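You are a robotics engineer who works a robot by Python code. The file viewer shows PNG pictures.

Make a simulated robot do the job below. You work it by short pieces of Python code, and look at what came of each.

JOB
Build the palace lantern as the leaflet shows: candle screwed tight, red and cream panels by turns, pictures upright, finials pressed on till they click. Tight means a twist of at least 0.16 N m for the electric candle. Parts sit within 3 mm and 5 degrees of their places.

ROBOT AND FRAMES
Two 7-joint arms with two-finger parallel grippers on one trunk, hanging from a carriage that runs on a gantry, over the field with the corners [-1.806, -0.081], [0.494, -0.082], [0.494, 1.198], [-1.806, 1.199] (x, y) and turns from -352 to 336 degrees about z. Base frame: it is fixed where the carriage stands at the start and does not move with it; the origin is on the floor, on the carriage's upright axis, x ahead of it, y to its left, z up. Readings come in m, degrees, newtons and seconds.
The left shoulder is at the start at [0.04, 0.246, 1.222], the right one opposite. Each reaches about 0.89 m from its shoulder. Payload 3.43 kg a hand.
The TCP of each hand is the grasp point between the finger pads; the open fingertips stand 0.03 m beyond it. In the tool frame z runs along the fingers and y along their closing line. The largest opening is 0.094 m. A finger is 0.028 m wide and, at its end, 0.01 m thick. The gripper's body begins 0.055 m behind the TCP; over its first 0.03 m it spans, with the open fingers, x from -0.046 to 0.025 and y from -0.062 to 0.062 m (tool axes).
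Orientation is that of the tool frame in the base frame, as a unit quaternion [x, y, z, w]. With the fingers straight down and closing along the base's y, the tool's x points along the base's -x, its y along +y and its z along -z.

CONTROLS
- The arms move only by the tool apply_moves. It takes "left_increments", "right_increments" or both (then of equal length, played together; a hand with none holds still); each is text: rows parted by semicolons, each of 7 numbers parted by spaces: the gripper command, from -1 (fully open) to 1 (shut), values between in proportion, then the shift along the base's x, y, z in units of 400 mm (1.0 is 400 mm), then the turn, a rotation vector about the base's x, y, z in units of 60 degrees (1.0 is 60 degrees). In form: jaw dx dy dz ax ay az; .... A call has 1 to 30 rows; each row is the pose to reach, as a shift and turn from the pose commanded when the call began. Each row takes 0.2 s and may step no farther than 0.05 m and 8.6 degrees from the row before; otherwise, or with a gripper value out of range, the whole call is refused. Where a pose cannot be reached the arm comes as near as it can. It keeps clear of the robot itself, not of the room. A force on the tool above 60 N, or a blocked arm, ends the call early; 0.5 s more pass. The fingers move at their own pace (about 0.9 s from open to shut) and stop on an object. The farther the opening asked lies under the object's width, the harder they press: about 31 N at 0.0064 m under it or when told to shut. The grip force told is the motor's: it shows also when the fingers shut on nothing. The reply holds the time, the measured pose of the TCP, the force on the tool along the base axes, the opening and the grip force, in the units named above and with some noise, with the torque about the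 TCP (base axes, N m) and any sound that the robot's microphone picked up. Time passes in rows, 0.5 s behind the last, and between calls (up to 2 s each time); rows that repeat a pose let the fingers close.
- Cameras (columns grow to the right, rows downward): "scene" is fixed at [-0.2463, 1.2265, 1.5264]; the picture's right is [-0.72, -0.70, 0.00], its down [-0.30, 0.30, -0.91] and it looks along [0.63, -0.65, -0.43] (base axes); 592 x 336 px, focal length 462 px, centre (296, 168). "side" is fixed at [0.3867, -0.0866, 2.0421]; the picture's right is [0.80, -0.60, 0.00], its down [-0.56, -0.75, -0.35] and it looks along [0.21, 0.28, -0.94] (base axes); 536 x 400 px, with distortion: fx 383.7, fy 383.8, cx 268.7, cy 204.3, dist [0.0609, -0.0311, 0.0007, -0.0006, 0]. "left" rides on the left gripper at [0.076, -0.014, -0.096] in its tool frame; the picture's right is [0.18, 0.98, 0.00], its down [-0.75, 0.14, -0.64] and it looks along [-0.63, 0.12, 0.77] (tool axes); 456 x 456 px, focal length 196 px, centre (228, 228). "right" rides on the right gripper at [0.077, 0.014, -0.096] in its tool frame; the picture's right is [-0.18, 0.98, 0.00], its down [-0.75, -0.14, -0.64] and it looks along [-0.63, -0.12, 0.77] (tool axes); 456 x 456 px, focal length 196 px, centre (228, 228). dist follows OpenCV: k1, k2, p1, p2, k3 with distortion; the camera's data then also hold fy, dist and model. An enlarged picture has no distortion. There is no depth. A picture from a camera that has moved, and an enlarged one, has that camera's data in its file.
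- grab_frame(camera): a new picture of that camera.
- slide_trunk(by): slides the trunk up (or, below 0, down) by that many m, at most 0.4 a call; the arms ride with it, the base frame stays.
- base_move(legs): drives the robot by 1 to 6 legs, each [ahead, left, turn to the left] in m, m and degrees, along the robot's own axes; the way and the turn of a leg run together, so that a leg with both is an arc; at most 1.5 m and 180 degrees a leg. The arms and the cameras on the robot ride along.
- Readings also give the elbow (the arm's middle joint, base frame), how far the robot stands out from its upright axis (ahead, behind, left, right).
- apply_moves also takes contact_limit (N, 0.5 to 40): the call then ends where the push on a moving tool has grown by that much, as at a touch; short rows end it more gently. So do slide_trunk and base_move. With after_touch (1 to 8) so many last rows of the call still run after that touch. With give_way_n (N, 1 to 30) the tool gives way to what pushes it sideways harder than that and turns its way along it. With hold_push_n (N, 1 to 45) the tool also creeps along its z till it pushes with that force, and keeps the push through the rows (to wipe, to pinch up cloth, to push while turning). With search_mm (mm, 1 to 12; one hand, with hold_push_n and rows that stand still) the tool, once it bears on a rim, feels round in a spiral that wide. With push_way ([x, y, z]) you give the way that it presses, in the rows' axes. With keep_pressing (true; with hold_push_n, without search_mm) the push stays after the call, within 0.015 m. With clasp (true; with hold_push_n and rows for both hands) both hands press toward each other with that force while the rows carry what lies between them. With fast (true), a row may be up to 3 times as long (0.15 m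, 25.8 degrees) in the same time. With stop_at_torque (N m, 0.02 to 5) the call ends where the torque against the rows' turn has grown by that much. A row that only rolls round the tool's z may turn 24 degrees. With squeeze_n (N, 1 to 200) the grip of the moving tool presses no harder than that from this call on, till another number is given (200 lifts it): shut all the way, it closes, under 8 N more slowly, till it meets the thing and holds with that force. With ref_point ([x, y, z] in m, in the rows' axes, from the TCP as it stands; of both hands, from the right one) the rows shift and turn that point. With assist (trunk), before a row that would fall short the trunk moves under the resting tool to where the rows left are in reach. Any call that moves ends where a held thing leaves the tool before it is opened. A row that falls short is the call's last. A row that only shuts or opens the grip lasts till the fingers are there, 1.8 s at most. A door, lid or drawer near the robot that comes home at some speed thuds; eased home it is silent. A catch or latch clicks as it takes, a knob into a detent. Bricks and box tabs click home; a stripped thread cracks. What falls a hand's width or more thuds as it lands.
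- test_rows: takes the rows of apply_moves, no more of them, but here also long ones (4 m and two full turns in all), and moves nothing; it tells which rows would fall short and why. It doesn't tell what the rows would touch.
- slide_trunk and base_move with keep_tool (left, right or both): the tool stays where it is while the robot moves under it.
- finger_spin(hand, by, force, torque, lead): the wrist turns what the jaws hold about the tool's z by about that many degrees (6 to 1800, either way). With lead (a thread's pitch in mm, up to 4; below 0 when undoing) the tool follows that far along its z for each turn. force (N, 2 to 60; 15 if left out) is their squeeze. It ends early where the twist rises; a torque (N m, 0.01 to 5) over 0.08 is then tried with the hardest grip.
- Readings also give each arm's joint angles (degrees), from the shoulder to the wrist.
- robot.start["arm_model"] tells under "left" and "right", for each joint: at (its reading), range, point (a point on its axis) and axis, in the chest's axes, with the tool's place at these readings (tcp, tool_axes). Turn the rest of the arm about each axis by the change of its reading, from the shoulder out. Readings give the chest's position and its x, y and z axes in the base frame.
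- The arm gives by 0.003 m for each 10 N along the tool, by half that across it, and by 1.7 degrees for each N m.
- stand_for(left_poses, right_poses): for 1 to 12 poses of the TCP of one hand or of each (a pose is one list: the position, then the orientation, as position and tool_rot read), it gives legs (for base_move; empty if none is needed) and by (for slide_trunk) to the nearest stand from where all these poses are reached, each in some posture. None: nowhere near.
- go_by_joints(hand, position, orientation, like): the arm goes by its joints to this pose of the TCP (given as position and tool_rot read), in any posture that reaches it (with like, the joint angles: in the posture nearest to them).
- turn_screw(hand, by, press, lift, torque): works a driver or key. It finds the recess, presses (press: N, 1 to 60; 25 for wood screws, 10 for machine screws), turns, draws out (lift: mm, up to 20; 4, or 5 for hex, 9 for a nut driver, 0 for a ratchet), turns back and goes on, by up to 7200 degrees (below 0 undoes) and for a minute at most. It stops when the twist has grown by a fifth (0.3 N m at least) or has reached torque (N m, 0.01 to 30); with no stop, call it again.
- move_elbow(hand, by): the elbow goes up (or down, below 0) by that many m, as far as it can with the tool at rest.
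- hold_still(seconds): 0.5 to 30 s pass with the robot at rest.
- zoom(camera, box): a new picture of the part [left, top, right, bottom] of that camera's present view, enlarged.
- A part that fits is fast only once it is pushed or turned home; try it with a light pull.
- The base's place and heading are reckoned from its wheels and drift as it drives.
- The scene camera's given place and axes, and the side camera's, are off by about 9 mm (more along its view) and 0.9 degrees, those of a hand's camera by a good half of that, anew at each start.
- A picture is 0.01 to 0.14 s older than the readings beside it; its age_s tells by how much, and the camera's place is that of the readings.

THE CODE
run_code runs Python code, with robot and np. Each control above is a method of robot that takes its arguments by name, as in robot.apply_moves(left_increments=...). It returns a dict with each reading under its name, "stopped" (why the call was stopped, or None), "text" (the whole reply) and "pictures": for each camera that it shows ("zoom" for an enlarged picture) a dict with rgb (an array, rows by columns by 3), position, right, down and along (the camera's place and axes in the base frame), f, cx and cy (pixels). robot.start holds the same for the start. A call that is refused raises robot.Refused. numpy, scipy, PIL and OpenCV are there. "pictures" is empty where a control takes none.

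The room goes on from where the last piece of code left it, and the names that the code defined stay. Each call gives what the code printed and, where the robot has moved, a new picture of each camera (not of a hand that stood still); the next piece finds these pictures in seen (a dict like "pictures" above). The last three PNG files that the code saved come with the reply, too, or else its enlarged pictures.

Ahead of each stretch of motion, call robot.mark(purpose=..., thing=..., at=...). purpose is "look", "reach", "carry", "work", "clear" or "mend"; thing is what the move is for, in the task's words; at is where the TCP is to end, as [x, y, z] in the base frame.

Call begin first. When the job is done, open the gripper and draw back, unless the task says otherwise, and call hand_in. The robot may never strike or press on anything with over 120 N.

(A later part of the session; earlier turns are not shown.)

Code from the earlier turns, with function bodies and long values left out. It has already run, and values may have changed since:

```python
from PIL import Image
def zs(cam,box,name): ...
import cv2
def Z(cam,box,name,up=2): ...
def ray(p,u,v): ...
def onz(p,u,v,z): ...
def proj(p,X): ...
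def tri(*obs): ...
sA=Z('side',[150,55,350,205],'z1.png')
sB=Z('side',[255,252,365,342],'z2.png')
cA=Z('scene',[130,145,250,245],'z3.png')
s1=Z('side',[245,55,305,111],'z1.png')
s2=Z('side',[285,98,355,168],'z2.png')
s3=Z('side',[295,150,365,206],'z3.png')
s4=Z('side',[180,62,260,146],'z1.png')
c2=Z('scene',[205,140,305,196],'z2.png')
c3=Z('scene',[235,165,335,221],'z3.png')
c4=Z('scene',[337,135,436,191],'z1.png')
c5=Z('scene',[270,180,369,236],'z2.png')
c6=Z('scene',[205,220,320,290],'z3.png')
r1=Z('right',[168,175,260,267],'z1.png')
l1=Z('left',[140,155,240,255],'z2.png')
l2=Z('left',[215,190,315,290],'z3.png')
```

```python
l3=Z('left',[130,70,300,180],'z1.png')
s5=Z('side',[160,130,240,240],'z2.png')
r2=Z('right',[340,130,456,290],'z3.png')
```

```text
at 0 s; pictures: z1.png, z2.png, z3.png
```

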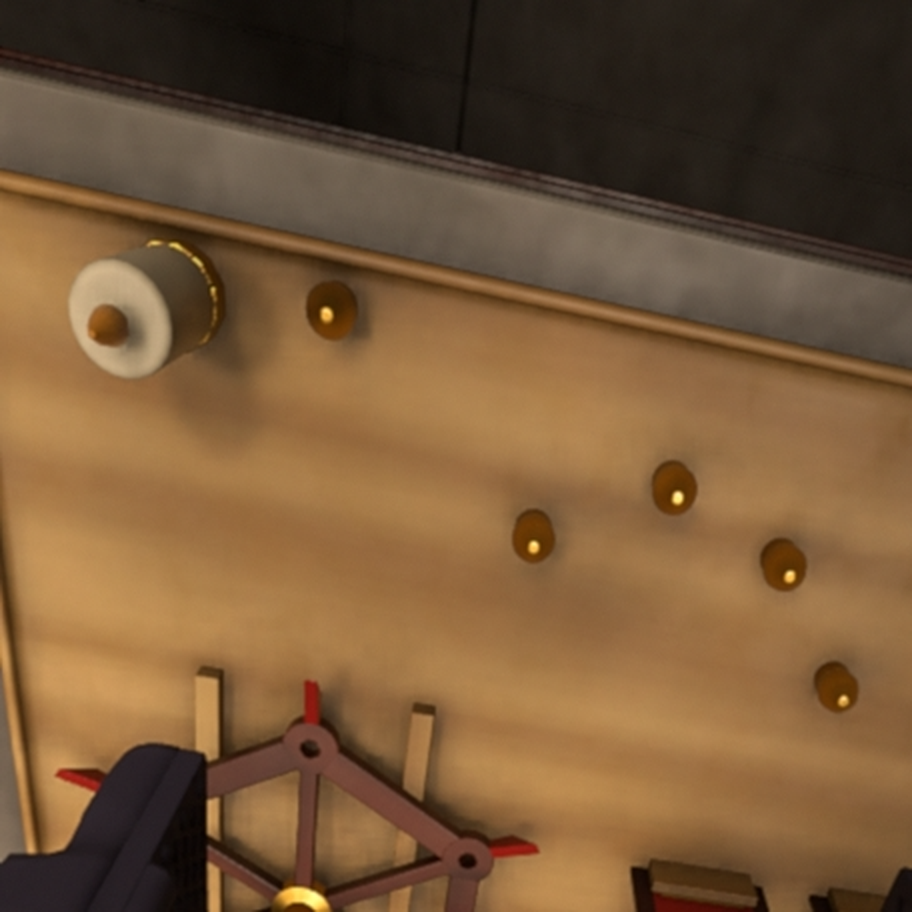

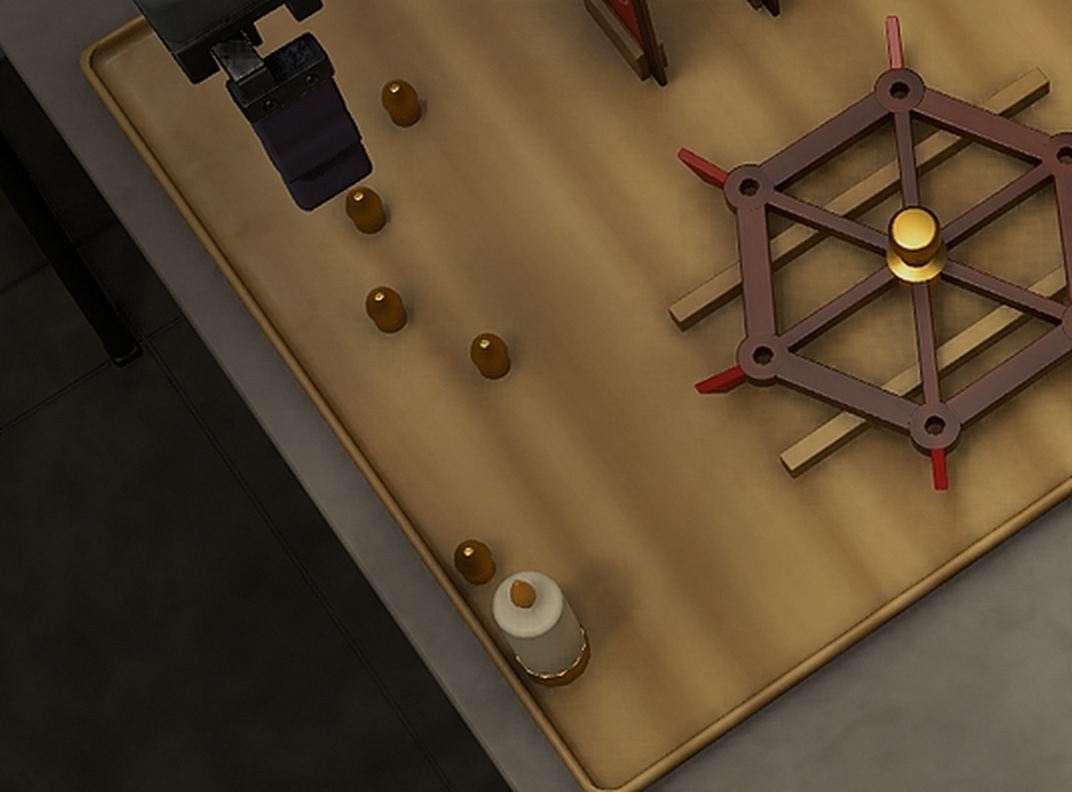

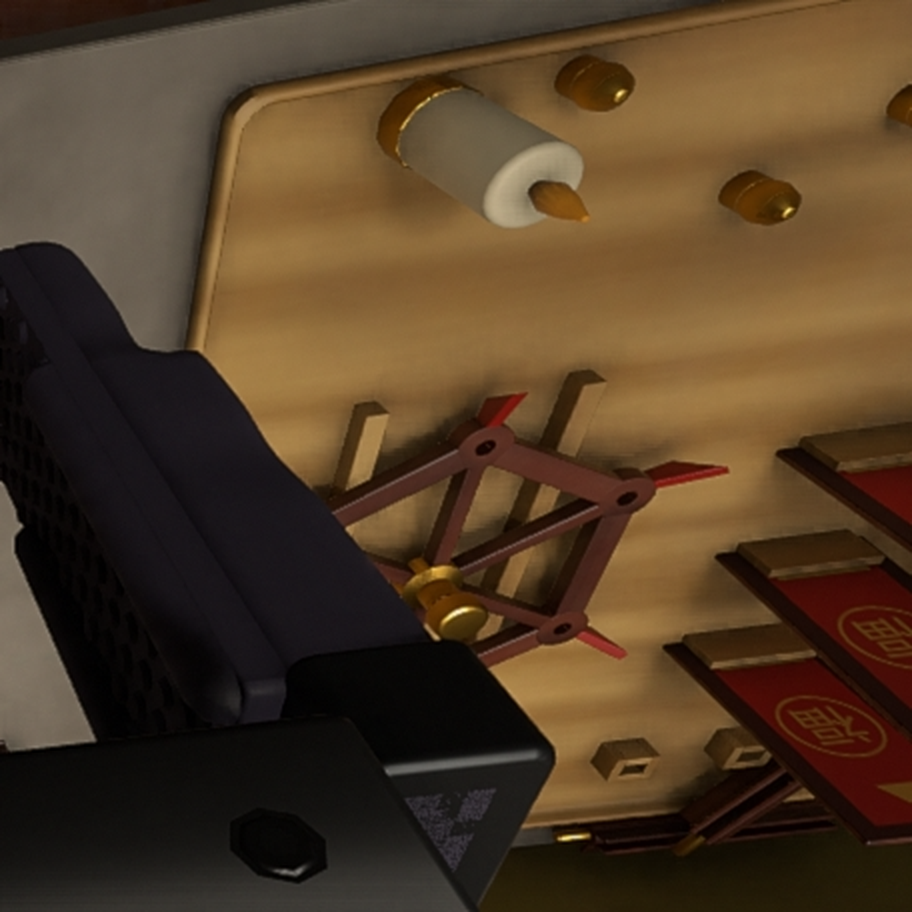

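```python
from scipy.optimize import least_squares
from scipy.spatial.transform import Rotation as Rot
CAM={c:np.zeros(6) for c in ['scene','side','left','right']}
def fix(p,cam=None,d=None):
    cam=cam or p['cam']
    d=CAM[cam] if d is None else d
    M=np.stack([p['right'],p['down'],p['along']],1)
    U,_,Vt=np.linalg.svd(M);M=U@Vt
    M2=M@Rot.from_rotvec(d[:3]).as_matrix()
    q=dict(p);q['position']=np.array(p['position'])+M@d[3:];q['right'],q['down'],q['along']=M2.T
    return q
for p in [sA,sB,s1,s2,s3,s4,s5]:p['cam']='side'
for p in [cA,c2,c3,c4,c5,c6]:p['cam']='scene'
for p in [l1,l2,l3]:p['cam']='left'
for p in [r1,r2]:p['cam']='right'
_Z=Z
def Z(cam,box,name,up=2):
    q=_Z(cam,box,name,up);q['cam']=cam;return q
OBS=[]
def add(p,sig=1.5,**k):
    for n,uv in k.items():OBS.append((p,n,np.array(uv,float),sig))
add(sB,Sa=(428,140),Sb=(690,184),Sc=(785,442),Sd=(623,650),Se=(354,599),Sf=(265,340),stud=(524,387))
add(c4,Sf=(643,383),Sa=(358,316),Sb=(323,202),Sc=(551,150),Sd=(822,206),Se=(880,324),stud=(595,251))
add(r1,Se=(272,268),Sf=(620,301),Sa=(743,541),Sb=(563,717),Sc=(270,695),stud=(429,522))
add(sA,H1=(539,460),H2=(662,507),H3=(678,632),H4=(565,708),H5=(438,656),H6=(427,532),knob=(549,563))
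add(c3,H1=(97,343),H2=(210,198),H3=(522,162),H4=(749,264),H5=(663,416),H6=(323,460),knob=(427,213))
add(l1,H5=(436,224),H6=(704,413),H1=(662,655),H2=(408,726),knob=(405,556))
add(l3,F1=(327,314),F2=(534,547),F3=(678,497),F4=(790,577),F5=(843,701))
add(s5,F1=(468,551),F2=(485,343),F3=(379,296),F4=(359,196),F5=(395,88),flame=(518,584))
add(c5,F1=(751,456),F2=(314,490),F3=(245,618),flame=(896,93))
add(c6,F2=(917,9),F3=(860,112),F4=(676,156),F5=(458,148))
add(r2,F1=(622,94),F2=(789,211),flame=(588,218),H5=(485,446),H6=(626,497),H1=(562,628),knob=(463,624))
add(s4,2.5,R1p=(359,420),R1m=(464,553),R2p=(536,315),R2m=(645,444),R3p=(682,228),R3m=(789,354),C1p=(214,239),C1m=(318,367),C2p=(375,146),C2m=(480,268),C3p=(533,53),C3m=(638,175),P1t=(520,279))
add(cA,2.5,R1p=(783,270),R1m=(918,219),R2m=(814,168),R3p=(590,168),R3m=(724,124),C1p=(582,350),C1m=(731,292),C2p=(485,292),C2m=(632,240),C3p=(393,238),C3m=(540,188),P1t=(685,153))
add(l2,2.5,R1m=(337,411),R1p=(611,449),R2m=(265,617),R2p=(467,641),R3m=(218,759),R3p=(447,787),C3m=(531,796),C3p=(752,821),C2m=(616,645),P1t=(521,716))
add(s3,3,P6t=(345,718),P5t=(787,185));add(s2,3,P4t=(574,499));add(c2,3,P6t=(1113,306),P5t=(631,173),P4t=(409,249))
PT={}
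def BA(extra=None,verbose=True):
    names=sorted({o[1] for o in OBS});cams=list(CAM)
    X0=[]
    for n in names:
        ob=[(fix(p),*uv) for p,m,uv,s in OBS if m==n]
        X0.append(PT[n] if n in PT else tri(*ob)[0])
    x0=np.concatenate([CAM[c] for c in cams]+X0)
    pics={id(o[0]):o[0] for o in OBS}
    def res(x,det=False):
        D={c:x[6*i:6*i+6] for i,c in enumerate(cams)}
        P={n:x[24+3*i:27+3*i] for i,n in enumerate(names)}
        F={k:fix(p,d=D[p['cam']]) for k,p in pics.items()}
        r=[(proj(F[id(p)],P[n])[0]-uv)/s for p,n,uv,s in OBS]
        if det:return D,P,r
        for c in cams:
            k=1 if c in('scene','side') else .55
            r.append(D[c][:3]/(np.radians(.55)*k));r.append(D[c][3:]/(np.array([.005,.005,.008])*k))
        if extra:r.append(extra(D,P))
        return np.concatenate(r)
    s=least_squares(res,x0,loss='soft_l1',x_scale=0.01)
    D,P,r=res(s.x,True);CAM.update(D);PT.update(P)
    if verbose:
        for c in cams:print(c,np.degrees(D[c][:3]).round(2),(D[c][3:]*1000).round(1))
        print('rms',np.sqrt(np.mean(np.square(r))),[(o[0]['cam'],o[1],np.round(e,1)) for o,e in zip(OBS,r) if np.abs(e).max()>2])
BA()
for n in PT:print(n,PT[n])
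```

```text
scene [ 0.56 -0.25 -0.35] [-2.6  1.  -6.6]
side [ 0.14 -0.39 -0.2 ] [ 2.4  0.9 19.4]
left [ 0.13 -0.18  0.02] [-1.7 -0.2 -1. ]
right [-0.2   0.19  0.06] [ 0.8  0.  -3. ]
rms 0.9011764034951281 [('side', 'Sb', array([-2.1,  2. ])), ('scene', 'Sb', array([-2.1,  0.3])), ('side', 'R2p', array([ 0.4, 10.7]))]
C1m [0.6358 0.6432 0.9936]
C1p [0.6356 0.7084 0.9932]
C2m [0.701  0.644  0.9934]
C2p [0.7005 0.7083 0.9932]
C3m [0.7655 0.6434 0.9939]
C3p [0.7658 0.7089 0.9934]
F1 [0.4336 0.3985 0.8887]
F2 [0.4927 0.4784 0.8886]
F3 [0.4664 0.5263 0.8886]
F4 [0.4857 0.5754 0.8884]
F5 [0.5286 0.6134 0.8885]
H1 [0.7188 0.4747 0.885 ]
H2 [0.7612 0.4013 0.8853]
H3 [0.7188 0.3274 0.8851]
H4 [0.6335 0.3271 0.8849]
H5 [0.5909 0.4008 0.8849]
H6 [0.6334 0.4745 0.8847]
P1t [0.7019 0.6143 1.02  ]
P4t [0.9143 0.3305 0.8868]
P5t [0.9363 0.2264 0.8733]
P6t [0.7705 0.1842 0.8681]
R1m [0.6356 0.5531 0.9938]
R1p [0.6359 0.6183 0.9934]
R2m [0.7065 0.5528 0.9937]
R2p [0.698  0.6026 1.0017]
R3m [0.7654 0.5536 0.9939]
R3p [0.7662 0.6186 0.9936]
Sa [0.5846 0.0451 0.8986]
Sb [ 0.6446 -0.017   0.8973]
Sc [ 0.6185 -0.0988  0.898 ]
Sd [ 0.5359 -0.1184  0.8984]
Se [ 0.4771 -0.0558  0.8982]
Sf [0.5022 0.0255 0.898 ]
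flame [0.4394 0.3453 0.9592]
knob [0.6757 0.401  0.9109]
stud [ 0.5604 -0.0365  0.9012]
at 0 s; pictures: none, as the robot has not moved
```

```python
OBS[:]=[o for o in OBS if not(o[1]=='R2p')]
PT.pop('R2p');BA()
def plane(p,a,b):
    o,d1=ray(fix(p),*a);_,d2=ray(fix(p),*b);n=np.cross(d1,d2);n/=np.linalg.norm(n);return n,n@o
def line2(A,B,y):
    M=np.array([A[0],B[0],[0,1,0]]);return np.linalg.solve(M,[A[1],B[1],y])
A=plane(s3,(790,105),(1072,420));B=plane(c2,(640,175),(1130,0))
print(line2(A,B,0.0),line2(A,B,0.2))
cS=Z('scene',[0,0,300,170],'z1.png');sS=Z('side',[200,0,536,400],'z2.png');cF=Z('scene',[0,0,592,336],'z3.png')
```

```text
scene [ 0.55 -0.26 -0.35] [-2.6  0.9 -6.8]
side [ 0.13 -0.38 -0.2 ] [ 2.4  0.7 19. ]
left [ 0.11 -0.17  0.03] [-1.7 -0.3 -0.9]
right [-0.2   0.19  0.06] [ 0.8  0.1 -3.1]
rms 0.5164426614006062 [('side', 'Sb', array([-2.1,  2. ])), ('scene', 'Sb', array([-2.2,  0.3]))]
[0.9574 0.     0.8584] [0.9574 0.2    0.8595]
at 0 s; pictures: z1.png, z2.png, z3.png
```

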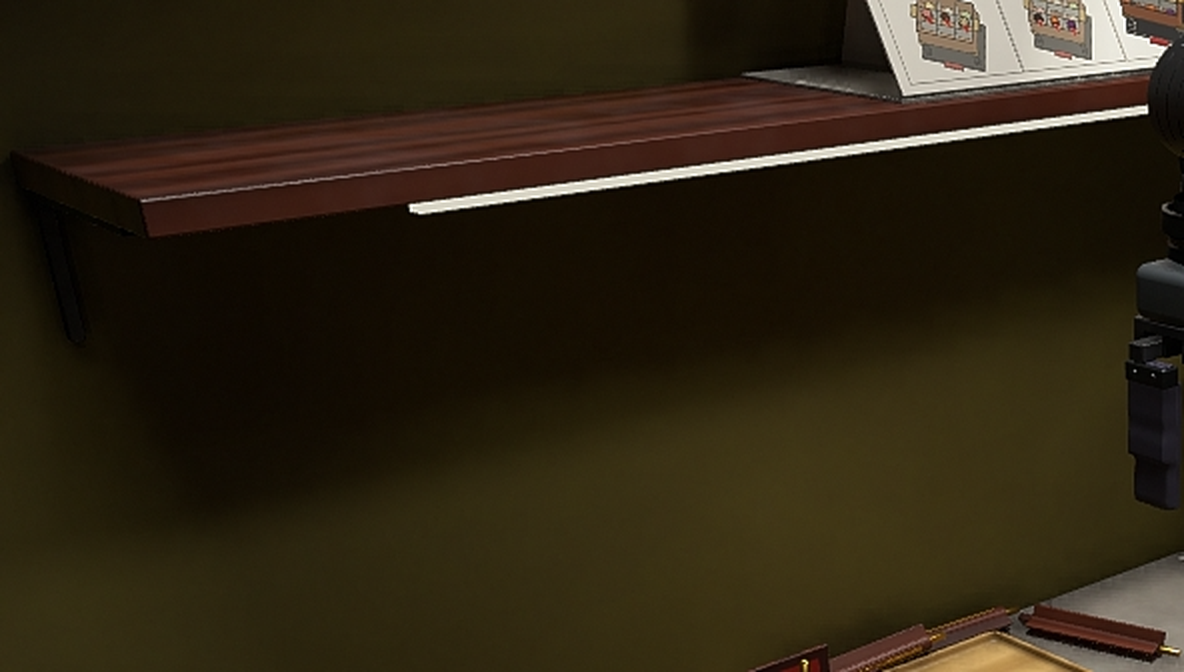

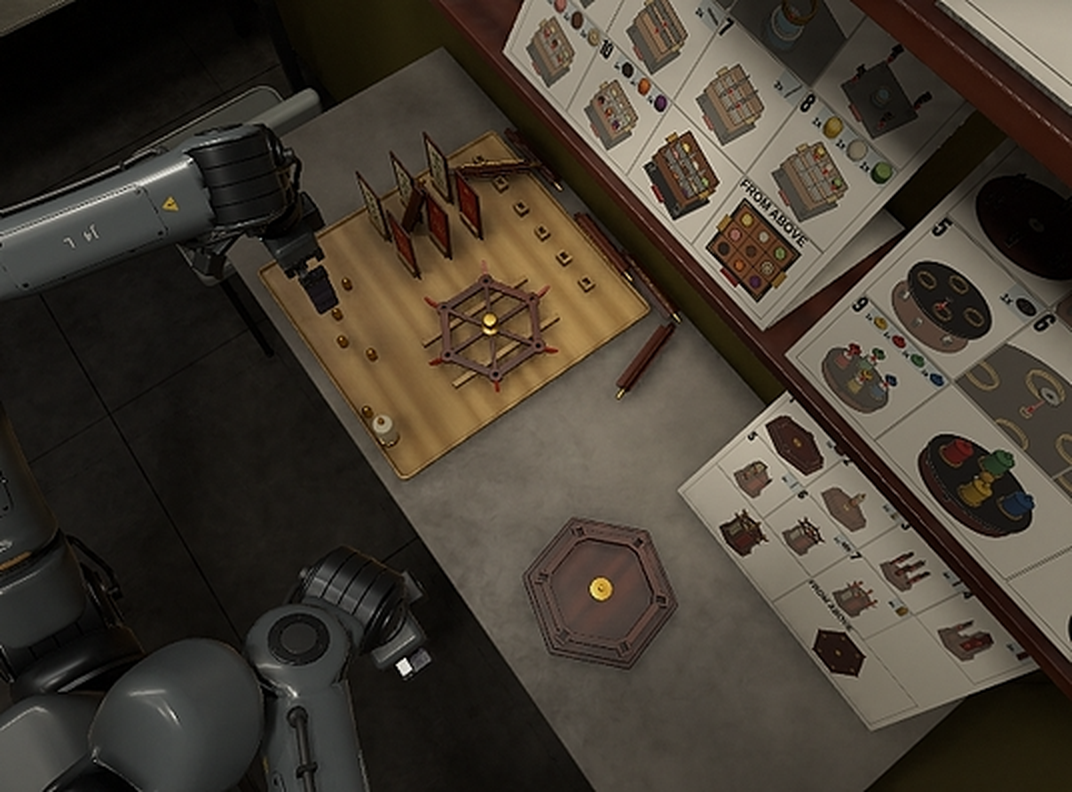

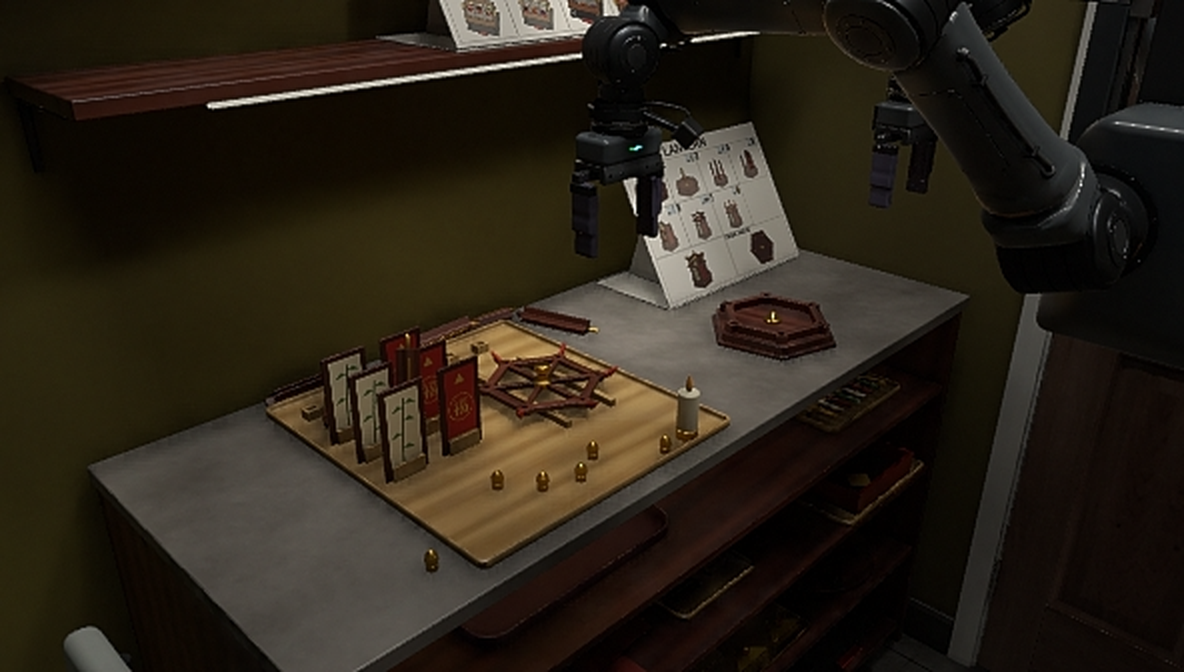

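```python
A=plane(sS,(435,0),(1072,690));B=plane(cS,(142,200),(1100,88))
print('shelf top front',line2(A,B,0.0),line2(A,B,0.6))
A=plane(s2,(420,0),(1072,665))
print(line2(A,B,0.3))
B=plane(cS,(148,236),(410,208));print('bottom',line2(A,B,0.3))
TZ=0.859
for n,uv in dict(leafL=(678,490),leafR=(872,729),tr1=(405,480),tr2=(652,308),tr3=(494,130),tr4=(257,272),edge1=(405,510),edge2=(590,785),corner=(442,47)).items():print(n,onz(fix(sS),*uv,TZ+(.01 if 'tr' in n else 0)))
for n,uv in dict(leafback=(600,285),leafL=(669,308),corner=(969,297),c2=(802,252),c3=(90,467)).items():print(n,onz(fix(cF),*uv,TZ))
print('F6',onz(fix(c6),140,530,0.8885-0.004))
def o(p,u,v,z):return onz(fix(p),u,v,z)
print('P6 foot',o(s3,735,205,TZ+.009),'top',o(s3,390,660,TZ+.009))
print('P5 foot',o(s2,525,335,TZ+.014),'top',o(s2,815,690,TZ+.014))
print('P4 foot',o(s2,268,130,TZ+.015),'top',o(s2,535,458,TZ+.025))
print('P3 foot',o(s1,335,170,TZ+.009),'top',o(s1,680,545,TZ+.009),o(s1,725,595,TZ+.009))
print('P2 foot',o(s4,655,243,TZ+.015),'top',o(s1,505,415,TZ+.03),o(s1,580,410,TZ+.03))
for uv in [(148,372),(293,537),(440,706)]:print('holder',o(s1,*uv,TZ+.018))
for uv in [(70,216),(193,357),(319,502)]:print('holder',o(s2,*uv,TZ+.018))
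print(tri((fix(s2),319,502),(fix(c2),413,378)))
```

```text
shelf top front [0.7479 0.     1.3566] [0.7455 0.6    1.3596]
[0.7381 0.3    1.3596]
bottom [0.7573 0.3    1.324 ]
leafL [0.7532 0.0122 0.859 ]
leafR [ 0.7501 -0.4082  0.859 ]
tr1 [0.421  0.2725 0.869 ]
tr2 [0.917 0.276 0.869]
tr3 [0.9167 0.7314 0.869 ]
tr4 [0.4174 0.7293 0.869 ]
edge1 [0.3952 0.2359 0.859 ]
edge2 [ 0.3902 -0.232   0.859 ]
corner [0.955  0.9604 0.859 ]
leafback [0.9375 0.0082 0.859 ]
leafL [0.7649 0.0008 0.859 ]
corner [ 0.3924 -0.451   0.859 ]
c2 [ 0.7643 -0.445   0.859 ]
c3 [0.9541 0.9598 0.859 ]
F6 [0.4619 0.7653 0.8845]
P6 foot [0.926  0.2312 0.868 ] top [0.7881 0.1894 0.868 ]
P5 foot [0.9447 0.3885 0.873 ] top [0.9379 0.2441 0.873 ]
P4 foot [0.926  0.4923 0.874 ] top [0.9154 0.3494 0.884 ]
P3 foot [0.9348 0.7166 0.868 ] top [0.9369 0.5716 0.868 ] [0.9369 0.5531 0.868 ]
P2 foot [0.797  0.6989 0.874 ] top [0.9152 0.6163 0.889 ] [0.9311 0.6065 0.889 ]
holder [0.8561 0.6877 0.877 ]
holder [0.8566 0.6256 0.877 ]
holder [0.8567 0.5639 0.877 ]
holder [0.857  0.5022 0.877 ]
holder [0.8572 0.4404 0.877 ]
holder [0.8573 0.3786 0.877 ]
(array([0.8558, 0.3771, 0.8801]), [0.3, 0.3])
at 0 s; pictures: none, as the robot has not moved
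```

```python
from scipy import ndimage as ndi
def Rz(a):return Rot.from_rotvec([0,0,a]).as_matrix()
def prism(poly,z0,z1,R=np.eye(3),t=np.zeros(3),edges='tbv',cyl=False):
    poly=np.array(poly,float);n=len(poly)
    B=np.c_[poly,np.full(n,z0)]@R.T+t;T=np.c_[poly,np.full(n,z1)]@R.T+t
    return dict(B=B,T=T,e=edges,cyl=cyl)
def ngon(r,n,a0=0,c=(0,0)):a=a0+np.arange(n)*2*np.pi/n;return np.c_[c[0]+r*np.cos(a),c[1]+r*np.sin(a)]
def rect(x0,x1,y0,y1):return [(x0,y0),(x1,y0),(x1,y1),(x0,y1)]
def xf(S,R,t):return [dict(s,B=s['B']@R.T+t,T=s['T']@R.T+t) for s in S]
def segs(S,o):
    E=[]
    for s in S:
        B,T=s['B'],s['T'];n=len(B)
        for i in range(n):
            j=(i+1)%n
            if 't' in s['e']:E.append((T[i],T[j]))
            if 'b' in s['e']:E.append((B[i],B[j]))
            if 'v' in s['e'] and not s['cyl']:E.append((B[i],T[i]))
        if s['cyl'] and 'v' in s['e']:
            cb,ct=B.mean(0),T.mean(0);r=np.linalg.norm(B[0]-cb);ax=(ct-cb)/np.linalg.norm(ct-cb)
            w=o-cb;w=w-ax*(w@ax);d=np.linalg.norm(w);w/=d;u=np.cross(ax,w);c=min(r/d,1);sn=np.sqrt(1-c*c)
            for sg in(1,-1):off=r*(c*w+sg*sn*u);E.append((cb+off,ct+off))
    return np.array(E)
def hidden(S,o,P,eps=0.0003):
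    H=np.zeros(len(P),bool);D=P-o
    for s in S:
        if s.get('ghost'):continue
        B,T=s['B'],s['T'];c=(B.mean(0)+T.mean(0))/2;ax=T[0]-B[0];ax=ax/np.linalg.norm(ax)
        N=np.cross(np.roll(B,-1,0)-B,ax);N/=np.linalg.norm(N,axis=1)[:,None];N*=np.sign(((B-c)*N).sum(1))[:,None]
        d=np.r_[(N*B).sum(1),ax@T[0],-ax@B[0]]-eps;N=np.r_[N,[ax,-ax]]
        den=D@N.T;num=d-N@o
        with np.errstate(all='ignore'):t=num/den
        t0=np.where(den<0,t,-9).max(1);t1=np.where(den>0,t,9).min(1)
        H|=(t0<t1)&(t0<1)&(t1>0)
    return H
def samples(S,p,step=8,occ=[]):
    o=p['position'];E=segs(S,o)
    a,b=proj(p,E[:,0]),proj(p,E[:,1]);L=np.linalg.norm(b-a,axis=1)
    ok=((E[:,0]-o)@p['along']>.01)&((E[:,1]-o)@p['along']>.01)
    I=[];F=[]
    for i in np.where(ok)[0]:
        n=int(min(max(1,round(L[i]/step)),600));I+=[i]*n;F+=list((np.arange(n)+.5)/n)
    I=np.array(I);F=np.array(F);P=E[I,0]+(E[I,1]-E[I,0])*F[:,None]
    uv=proj(p,P);h,w=p['rgb'].shape[:2]
    k=(uv[:,0]>3)&(uv[:,0]<w-4)&(uv[:,1]>3)&(uv[:,1]<h-4)
    I,F,P,uv=I[k],F[k],P[k],uv[k]
    k=~hidden(S+occ,o,P)
    tn=(b-a)/np.maximum(L,1e-9)[:,None]
    return I[k],F[k],uv[k],np.c_[-tn[I[k],1],tn[I[k],0]]
def bright(im,g=0.6):return (255*(im/255.)**g).astype(np.uint8)
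def overlay(p,S,name,occ=[],g=0.6,step=5,pts=None):
    q=fix(p);im=bright(p['rgb'],g).copy()
    if S:
        I,F,uv,N=samples(S,q,step,occ)
        for u,v in uv:cv2.circle(im,(int(round(u*16)),int(round(v*16))),10,(0,255,255),-1,cv2.LINE_AA,4)
    if pts is not None:
        for u,v in proj(q,np.array(pts)):cv2.drawMarker(im,(int(round(u)),int(round(v))),(0,255,0),cv2.MARKER_CROSS,12,1)
    Image.fromarray(im).save(name)
def logim(p):
    if 'lg' not in p:p['lg']=ndi.gaussian_filter(np.sqrt(p['rgb'].astype(np.float32)+2),(1,1,0))
    return p['lg']
def match(S,p,rng,occ=[],step=8,thr=0.06):
    q=fix(p);I,F,uv,N=samples(S,q,step,occ);L=logim(p)
    s=np.arange(-rng-1,rng+1.01,.5);Tn=np.c_[N[:,1],-N[:,0]]
    V=0
    for tt in(-3,0,3):
        xy=uv[:,None]+s[None,:,None]*N[:,None]+tt*Tn[:,None]
        V=V+np.stack([ndi.map_coordinates(L[...,c],[xy[...,1],xy[...,0]],order=1,mode='nearest') for c in range(3)],-1)/3
    G=np.linalg.norm(V[:,2:]-V[:,:-2],axis=-1);s=s[1:-1]
    W=G*np.exp(-.5*(s/rng)**2);W[:,1:-1]*=(G[:,1:-1]>=G[:,2:])&(G[:,1:-1]>=G[:,:-2]);W[:,0]=0;W[:,-1]=0
    j=np.clip(W.argmax(1),1,len(s)-2);ar=np.arange(len(j));g=G[ar,j]
    a,c=G[ar,j-1],G[ar,j+1];off=s[j]+.5*np.clip(.5*(a-c)/np.minimum(a-2*g+c,-1e-6),-1,1)
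    k=(W.max(1)>0)&(g>thr)
    if 'mask' in p:k&=p['mask'][uv[:,1].astype(int),uv[:,0].astype(int)]
    return I[k],F[k],(uv+off[:,None]*N)[k],N[k],np.minimum(g[k]/.4,1)
def edge_res(S,q,m):
    I,F,uv,N,w=m;E=segs(S,q['position']);P=E[I,0]+(E[I,1]-E[I,0])*F[:,None]
    return ((proj(q,P)-uv)*N).sum(1)
def efit(fn,x0,pics,sig,rngs=(10,6,4,3),occ=[],verbose=True):
    x0=np.array(x0,float);x=x0.copy();sig=np.array(sig,float);fr=sig>0;Q=[fix(p) for p in pics]
    for rng in rngs:
        M=[match(fn(x),p,rng,occ) for p in pics]
        def res(y):
            xx=x.copy();xx[fr]=x0[fr]+y*sig[fr];S=fn(xx)
            return np.concatenate([edge_res(S,q,m)*np.sqrt(m[4]) for q,m in zip(Q,M)]+[y])
        s=least_squares(res,((x-x0)[fr]/sig[fr]),loss='cauchy',f_scale=max(1,rng/4),max_nfev=15,diff_step=None)
        x[fr]=x0[fr]+s.x*sig[fr]
    if verbose:print('n',[len(m[0]) for m in M],'med',[round(float(np.median(np.abs(edge_res(fn(x),q,m)))),2) for q,m in zip(Q,M)])
    return x
# base: x y z yaw | R1 h1 R2 h2 Rs a b h3 so si rd hd rs hs
def base_model(x):
    cx,cy,z,yaw,R1,h1,R2,h2,Rs,a,b,h3,so,si,rd,hd,rs,hs=x
    S=[prism(ngon(R1,6),0,h1,edges='tv'),prism(ngon(R2,6),h1,h2,edges='tv')]
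    for k in range(6):
        R=Rz(k*np.pi/3)
        S.append(prism(rect(Rs-a,Rs+a,-a,a),h2,h3,R))
        S.append(dict(prism(rect(Rs-b,Rs+b,-b,b),h2,h3,R,edges='t'),ghost=True))
        S.append(prism(rect(si,so,-.031,.031),h2,h3,Rz((k+.5)*np.pi/3),edges='tb'))
    S.append(prism(ngon(rd,24),h2,hd,edges='t',cyl=True));S.append(prism(ngon(rs,12),hd,hs,edges='tv',cyl=True))
    return xf(S,Rz(yaw),np.array([cx,cy,z]))
xb=[.5605,-.0366,.859,np.radians(13.3),.1145,.008,.106,.024,.085,.0095,.0053,.039,.076,.064,.0153,.030,.004,.042]
xb=efit(base_model,xb,[sB,c4,r1],[.002,.002,0,.02]+[.002]*14)
print(xb[:3],np.degrees(xb[3]),(xb[4:]*1000).round(1))
for p,n in zip([sB,c4,r1],['z1.png','z2.png','z3.png']):overlay(p,base_model(xb),n)
```

```text
n [1430, 1041, 1297] med [0.48, 0.76, 0.77]
[ 0.5604 -0.0365  0.859 ] 13.111061326309528 [114.3   9.5 106.3  24.6  87.1   9.1   4.5  39.   79.1  68.   15.5  29.8   3.4  40.3]
at 0 s; pictures: z1.png, z2.png, z3.png
```

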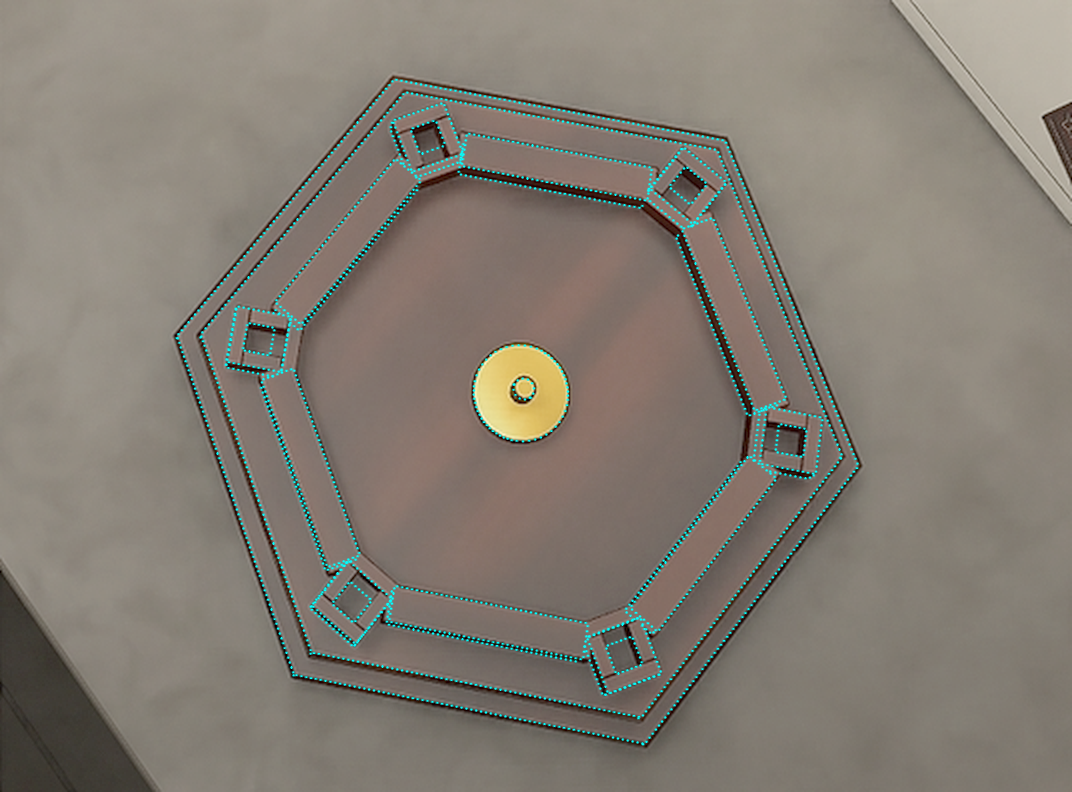

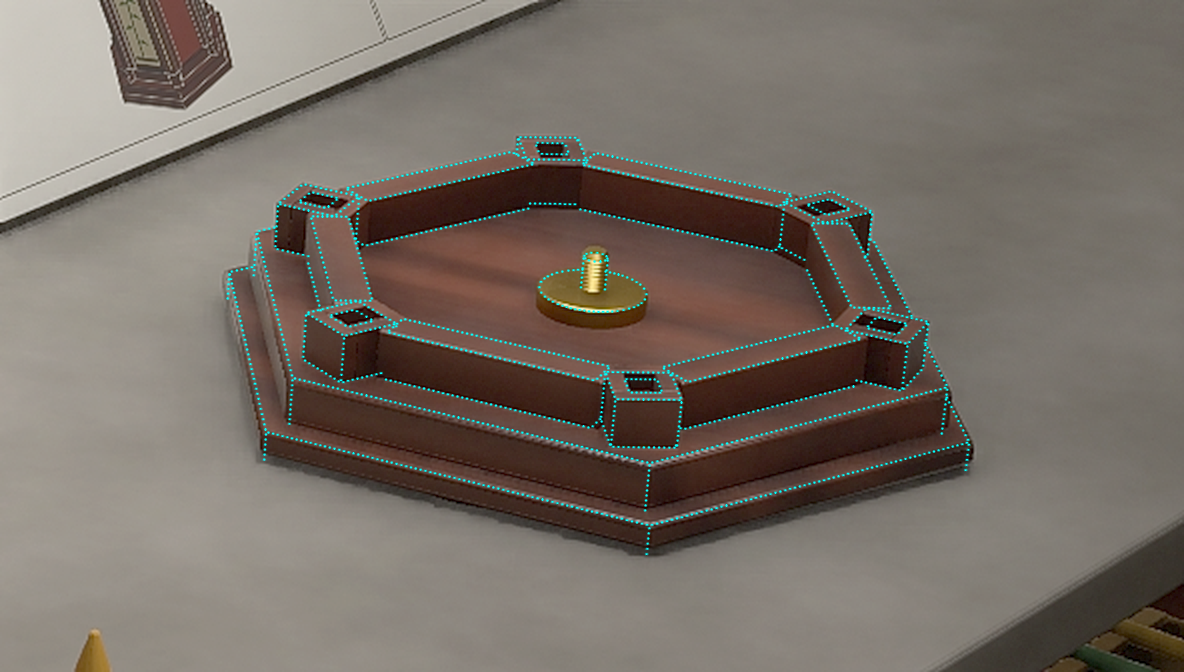

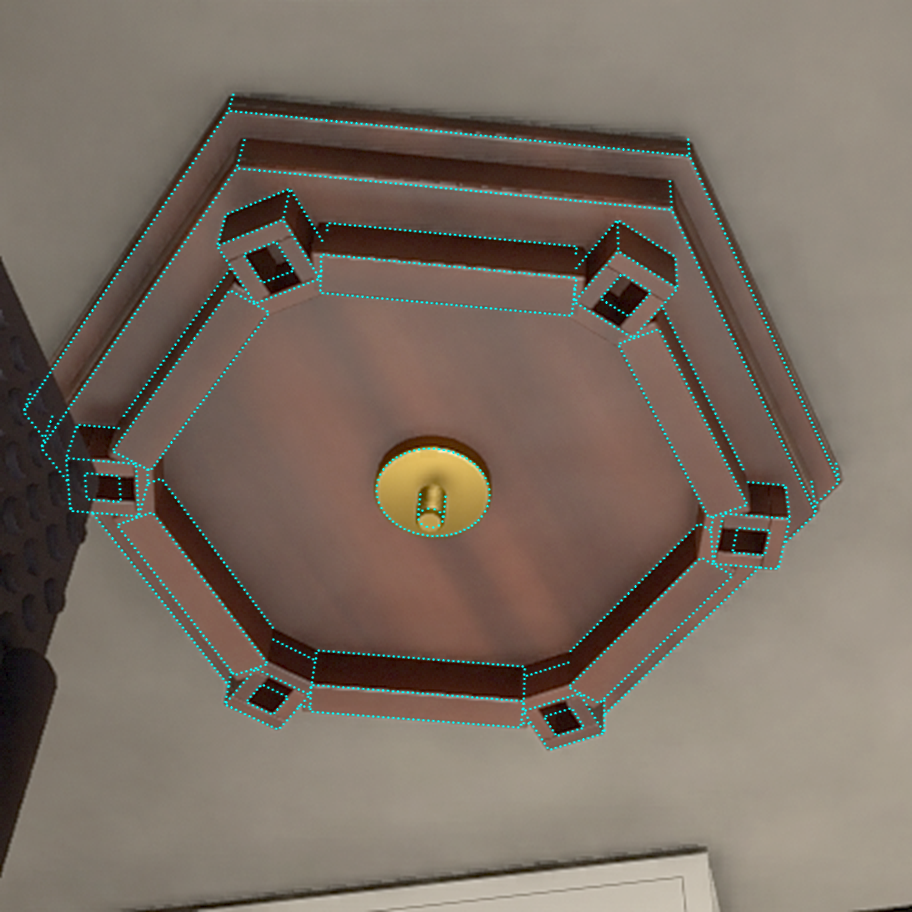

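```python
def base_model(x):
    cx,cy,z,yaw,R1,h1,R2,h2,Rs,ar,at,br,bt,h3,so,si,rd,hd,rs,hs=x
    S=[prism(ngon(R1,6),0,h1,edges='t'),prism(ngon(R2,6),h1,h2,edges='t')]
    for k in range(6):
        R=Rz(k*np.pi/3)
        S.append(prism(rect(Rs-ar,Rs+ar,-at,at),h2,h3,R))
        S.append(dict(prism(rect(Rs-br,Rs+br,-bt,bt),h2,h3,R,edges='t'),ghost=True))
        S.append(prism(rect(si,so,-.036,.036),h2,h3,Rz((k+.5)*np.pi/3),edges='tb'))
    S.append(prism(ngon(rd,24),h2,hd,edges='t',cyl=True));S.append(prism(ngon(rs,12),hd,hs,edges='v',cyl=True))
    return xf(S,Rz(yaw),np.array([cx,cy,z]))
xb=[.5604,-.0365,.860,np.radians(13.1),.1143,.0085,.1063,.0236,.085,.0112,.009,.0063,.0044,.038,.079,.068,.0155,.029,.0038,.041]
xb=efit(base_model,xb,[sB,c4,r1],[.002,.002,0,.02]+[.001]*16,rngs=(5,4,3))
print(xb[:3],np.degrees(xb[3]),(xb[4:]*1000).round(1))
overlay(r1,base_model(xb),'z1.png')
# post local frame: z from shoulder (0) to top, x outward
PS=np.array([.130,.008,.017,.0043,.0022,.006,.004,.013,.003,.019])
def post_local(ps=None):
    L,rc,fl,fo,fi,tr,tt,tl,rp,lp=PS if ps is None else ps
    S=[prism(ngon(rc,16),0,L,edges='tbv',cyl=True),prism(rect(-tr,tr,-tt,tt),-tl,0,edges='bv'),prism(ngon(rp,12),L,L+lp,edges='tv',cyl=True)]
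    for a in(120,-120):
        for y0,y1 in((fi,fo),(-fo,-fi)):S.append(prism(rect(.003,fl,y0,y1),0,L,Rz(np.radians(a))))
    S.append(prism(rect(rc-.001,rc+.0005,-.0012,.0012),.012,L-.012))
    return S
def frame(zax,xax):
    z=np.array(zax,float);z/=np.linalg.norm(z);x=np.array(xax,float);x-=z*(x@z);x/=np.linalg.norm(x);return np.stack([x,np.cross(z,x),z],1)
def posed(S,R0,t0,d,c=np.zeros(3)):
    R=R0@Rot.from_rotvec(d[3:6]).as_matrix();t=t0+d[:3]+R0@c-R@c;return xf(S,R,t),R,t
ax=np.array([.7705-.926,.1842-.2312,0]);ax/=np.linalg.norm(ax)
side6=np.cross([0,0,1],ax);print(side6)
R6=frame(ax,side6*np.cos(np.radians(45))-np.array([0,0,1])*np.sin(np.radians(45)));t6=np.array([.7705,.1842,.868])-ax*.149
S=xf(post_local(),R6,t6)
overlay(s3,S,'z2.png');overlay(c2,S,'z3.png')
```

```text
n [1472, 1046, 1344] med [0.45, 0.74, 0.73]
[ 0.5604 -0.0365  0.86  ] 13.107822238634963 [114.3   8.4 106.3  23.6  85.   11.2   9.1   6.5   4.5  38.   79.1  68.   15.5  28.8   3.8  41. ]
[ 0.2893 -0.9572  0.    ]
at 0 s; pictures: z1.png, z2.png, z3.png
```

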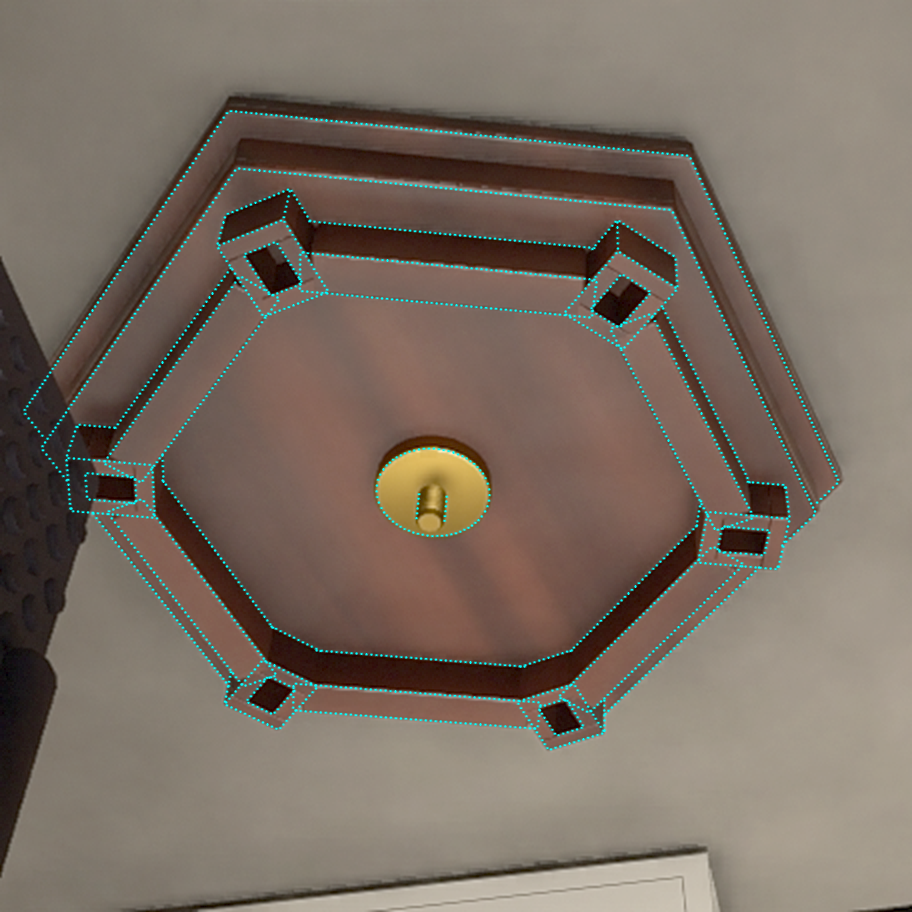

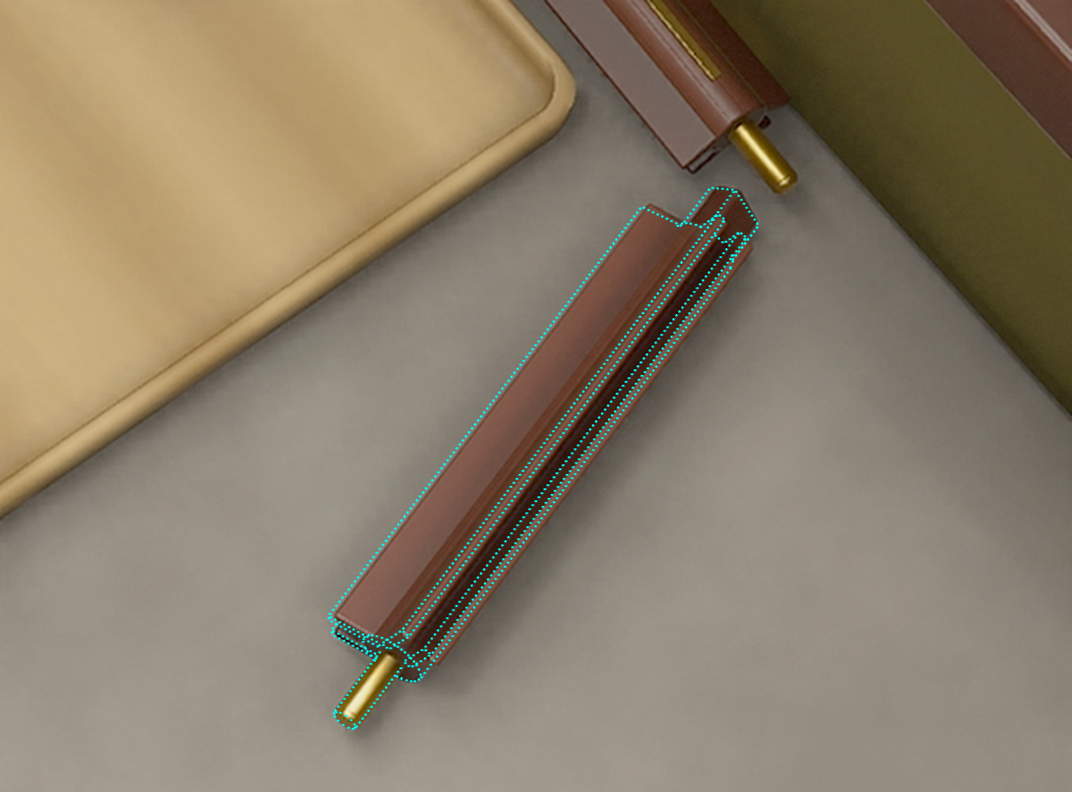

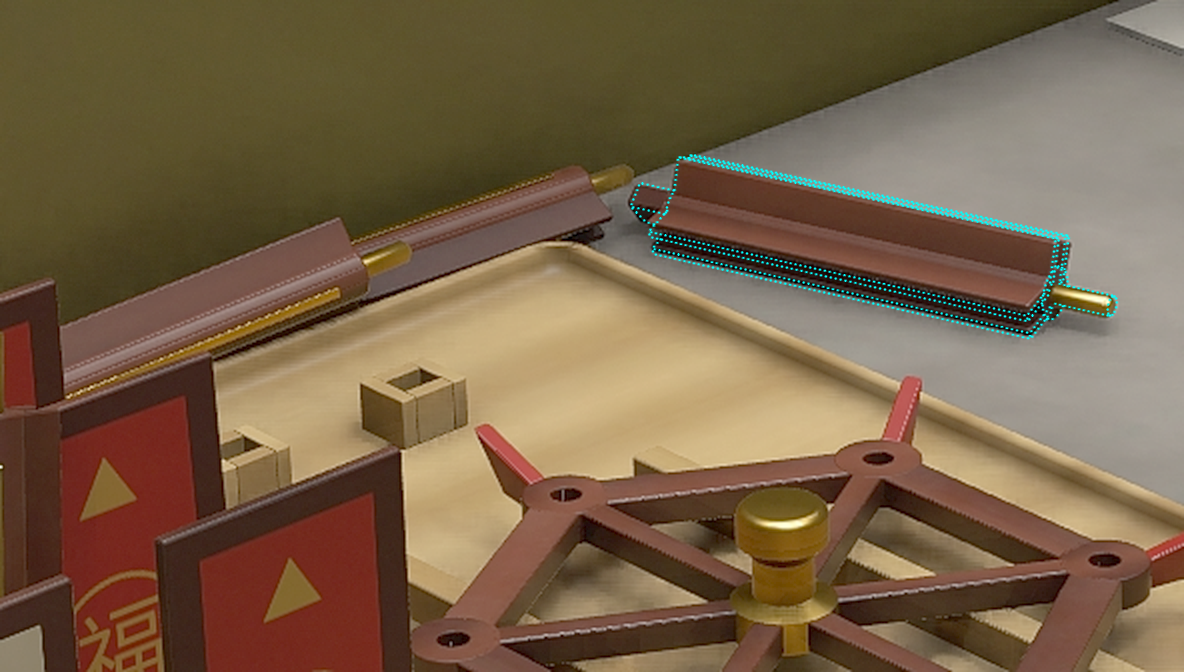

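```python
x=efit(lambda x:posed(post_local(x[6:]),R6,t6,x[:6],np.array([0,0,.065]))[0],np.r_[np.zeros(6),PS],[s3,c2],[.002]*3+[.03,.03,.1]+[.001]*10,rngs=(7,5,4,3))
print(x[:6],x[6:]*1000)
_,R6,t6=posed([],R6,t6,x[:6],np.array([0,0,.065]));PS6=x[6:].copy()
def pfit(R,t,pics,rngs=(10,7,5,4,3),sp=.003,sr=(.05,.05,.2),occ=[]):
    c=np.array([0,0,.065]);L=post_local()
    x=efit(lambda x:posed(L,R,t,x,c)[0],np.zeros(6),pics,[sp]*3+list(sr),rngs=rngs,occ=occ)
    return posed([],R,t,x,c)[1:]
def lying(tip,foot,roll):
    ax=np.array(tip)-np.array(foot);ax/=np.linalg.norm(ax);sd=np.cross([0,0,1],ax);sd/=np.linalg.norm(sd);up=np.cross(ax,sd)
    a=np.radians(roll);return frame(ax,sd*np.cos(a)+up*np.sin(a)),np.array(tip)-ax*(PS[0]+PS[9])
POST={6:(R6,t6)}
POST[5]=lying([.9363,.2264,.8733],[.9447,.3885,.873],90)
POST[4]=lying([.9143,.3305,.8868],[.926,.4923,.874],185)
POST[3]=lying([.9369,.5531,.868],[.9348,.7166,.868],225)
POST[2]=lying([.9311,.6065,.889],[.797,.6989,.874],50)
def PM(k):return xf(post_local(),*POST[k])
overlay(s1,PM(2)+PM(3),'z1.png',g=.5);overlay(s2,PM(4)+PM(5),'z2.png',g=.5);overlay(c2,PM(4)+PM(5)+PM(6),'z3.png')
```

```text
n [519, 512] med [0.28, 1.16]
[ 0.0013  0.0005 -0.0004  0.0013  0.0012 -0.0407] [131.5995   6.9001  16.1126   4.111    1.7695   5.4028   3.5971  12.9491   3.2785  18.5019]
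at 0 s; pictures: z1.png, z2.png, z3.png
```

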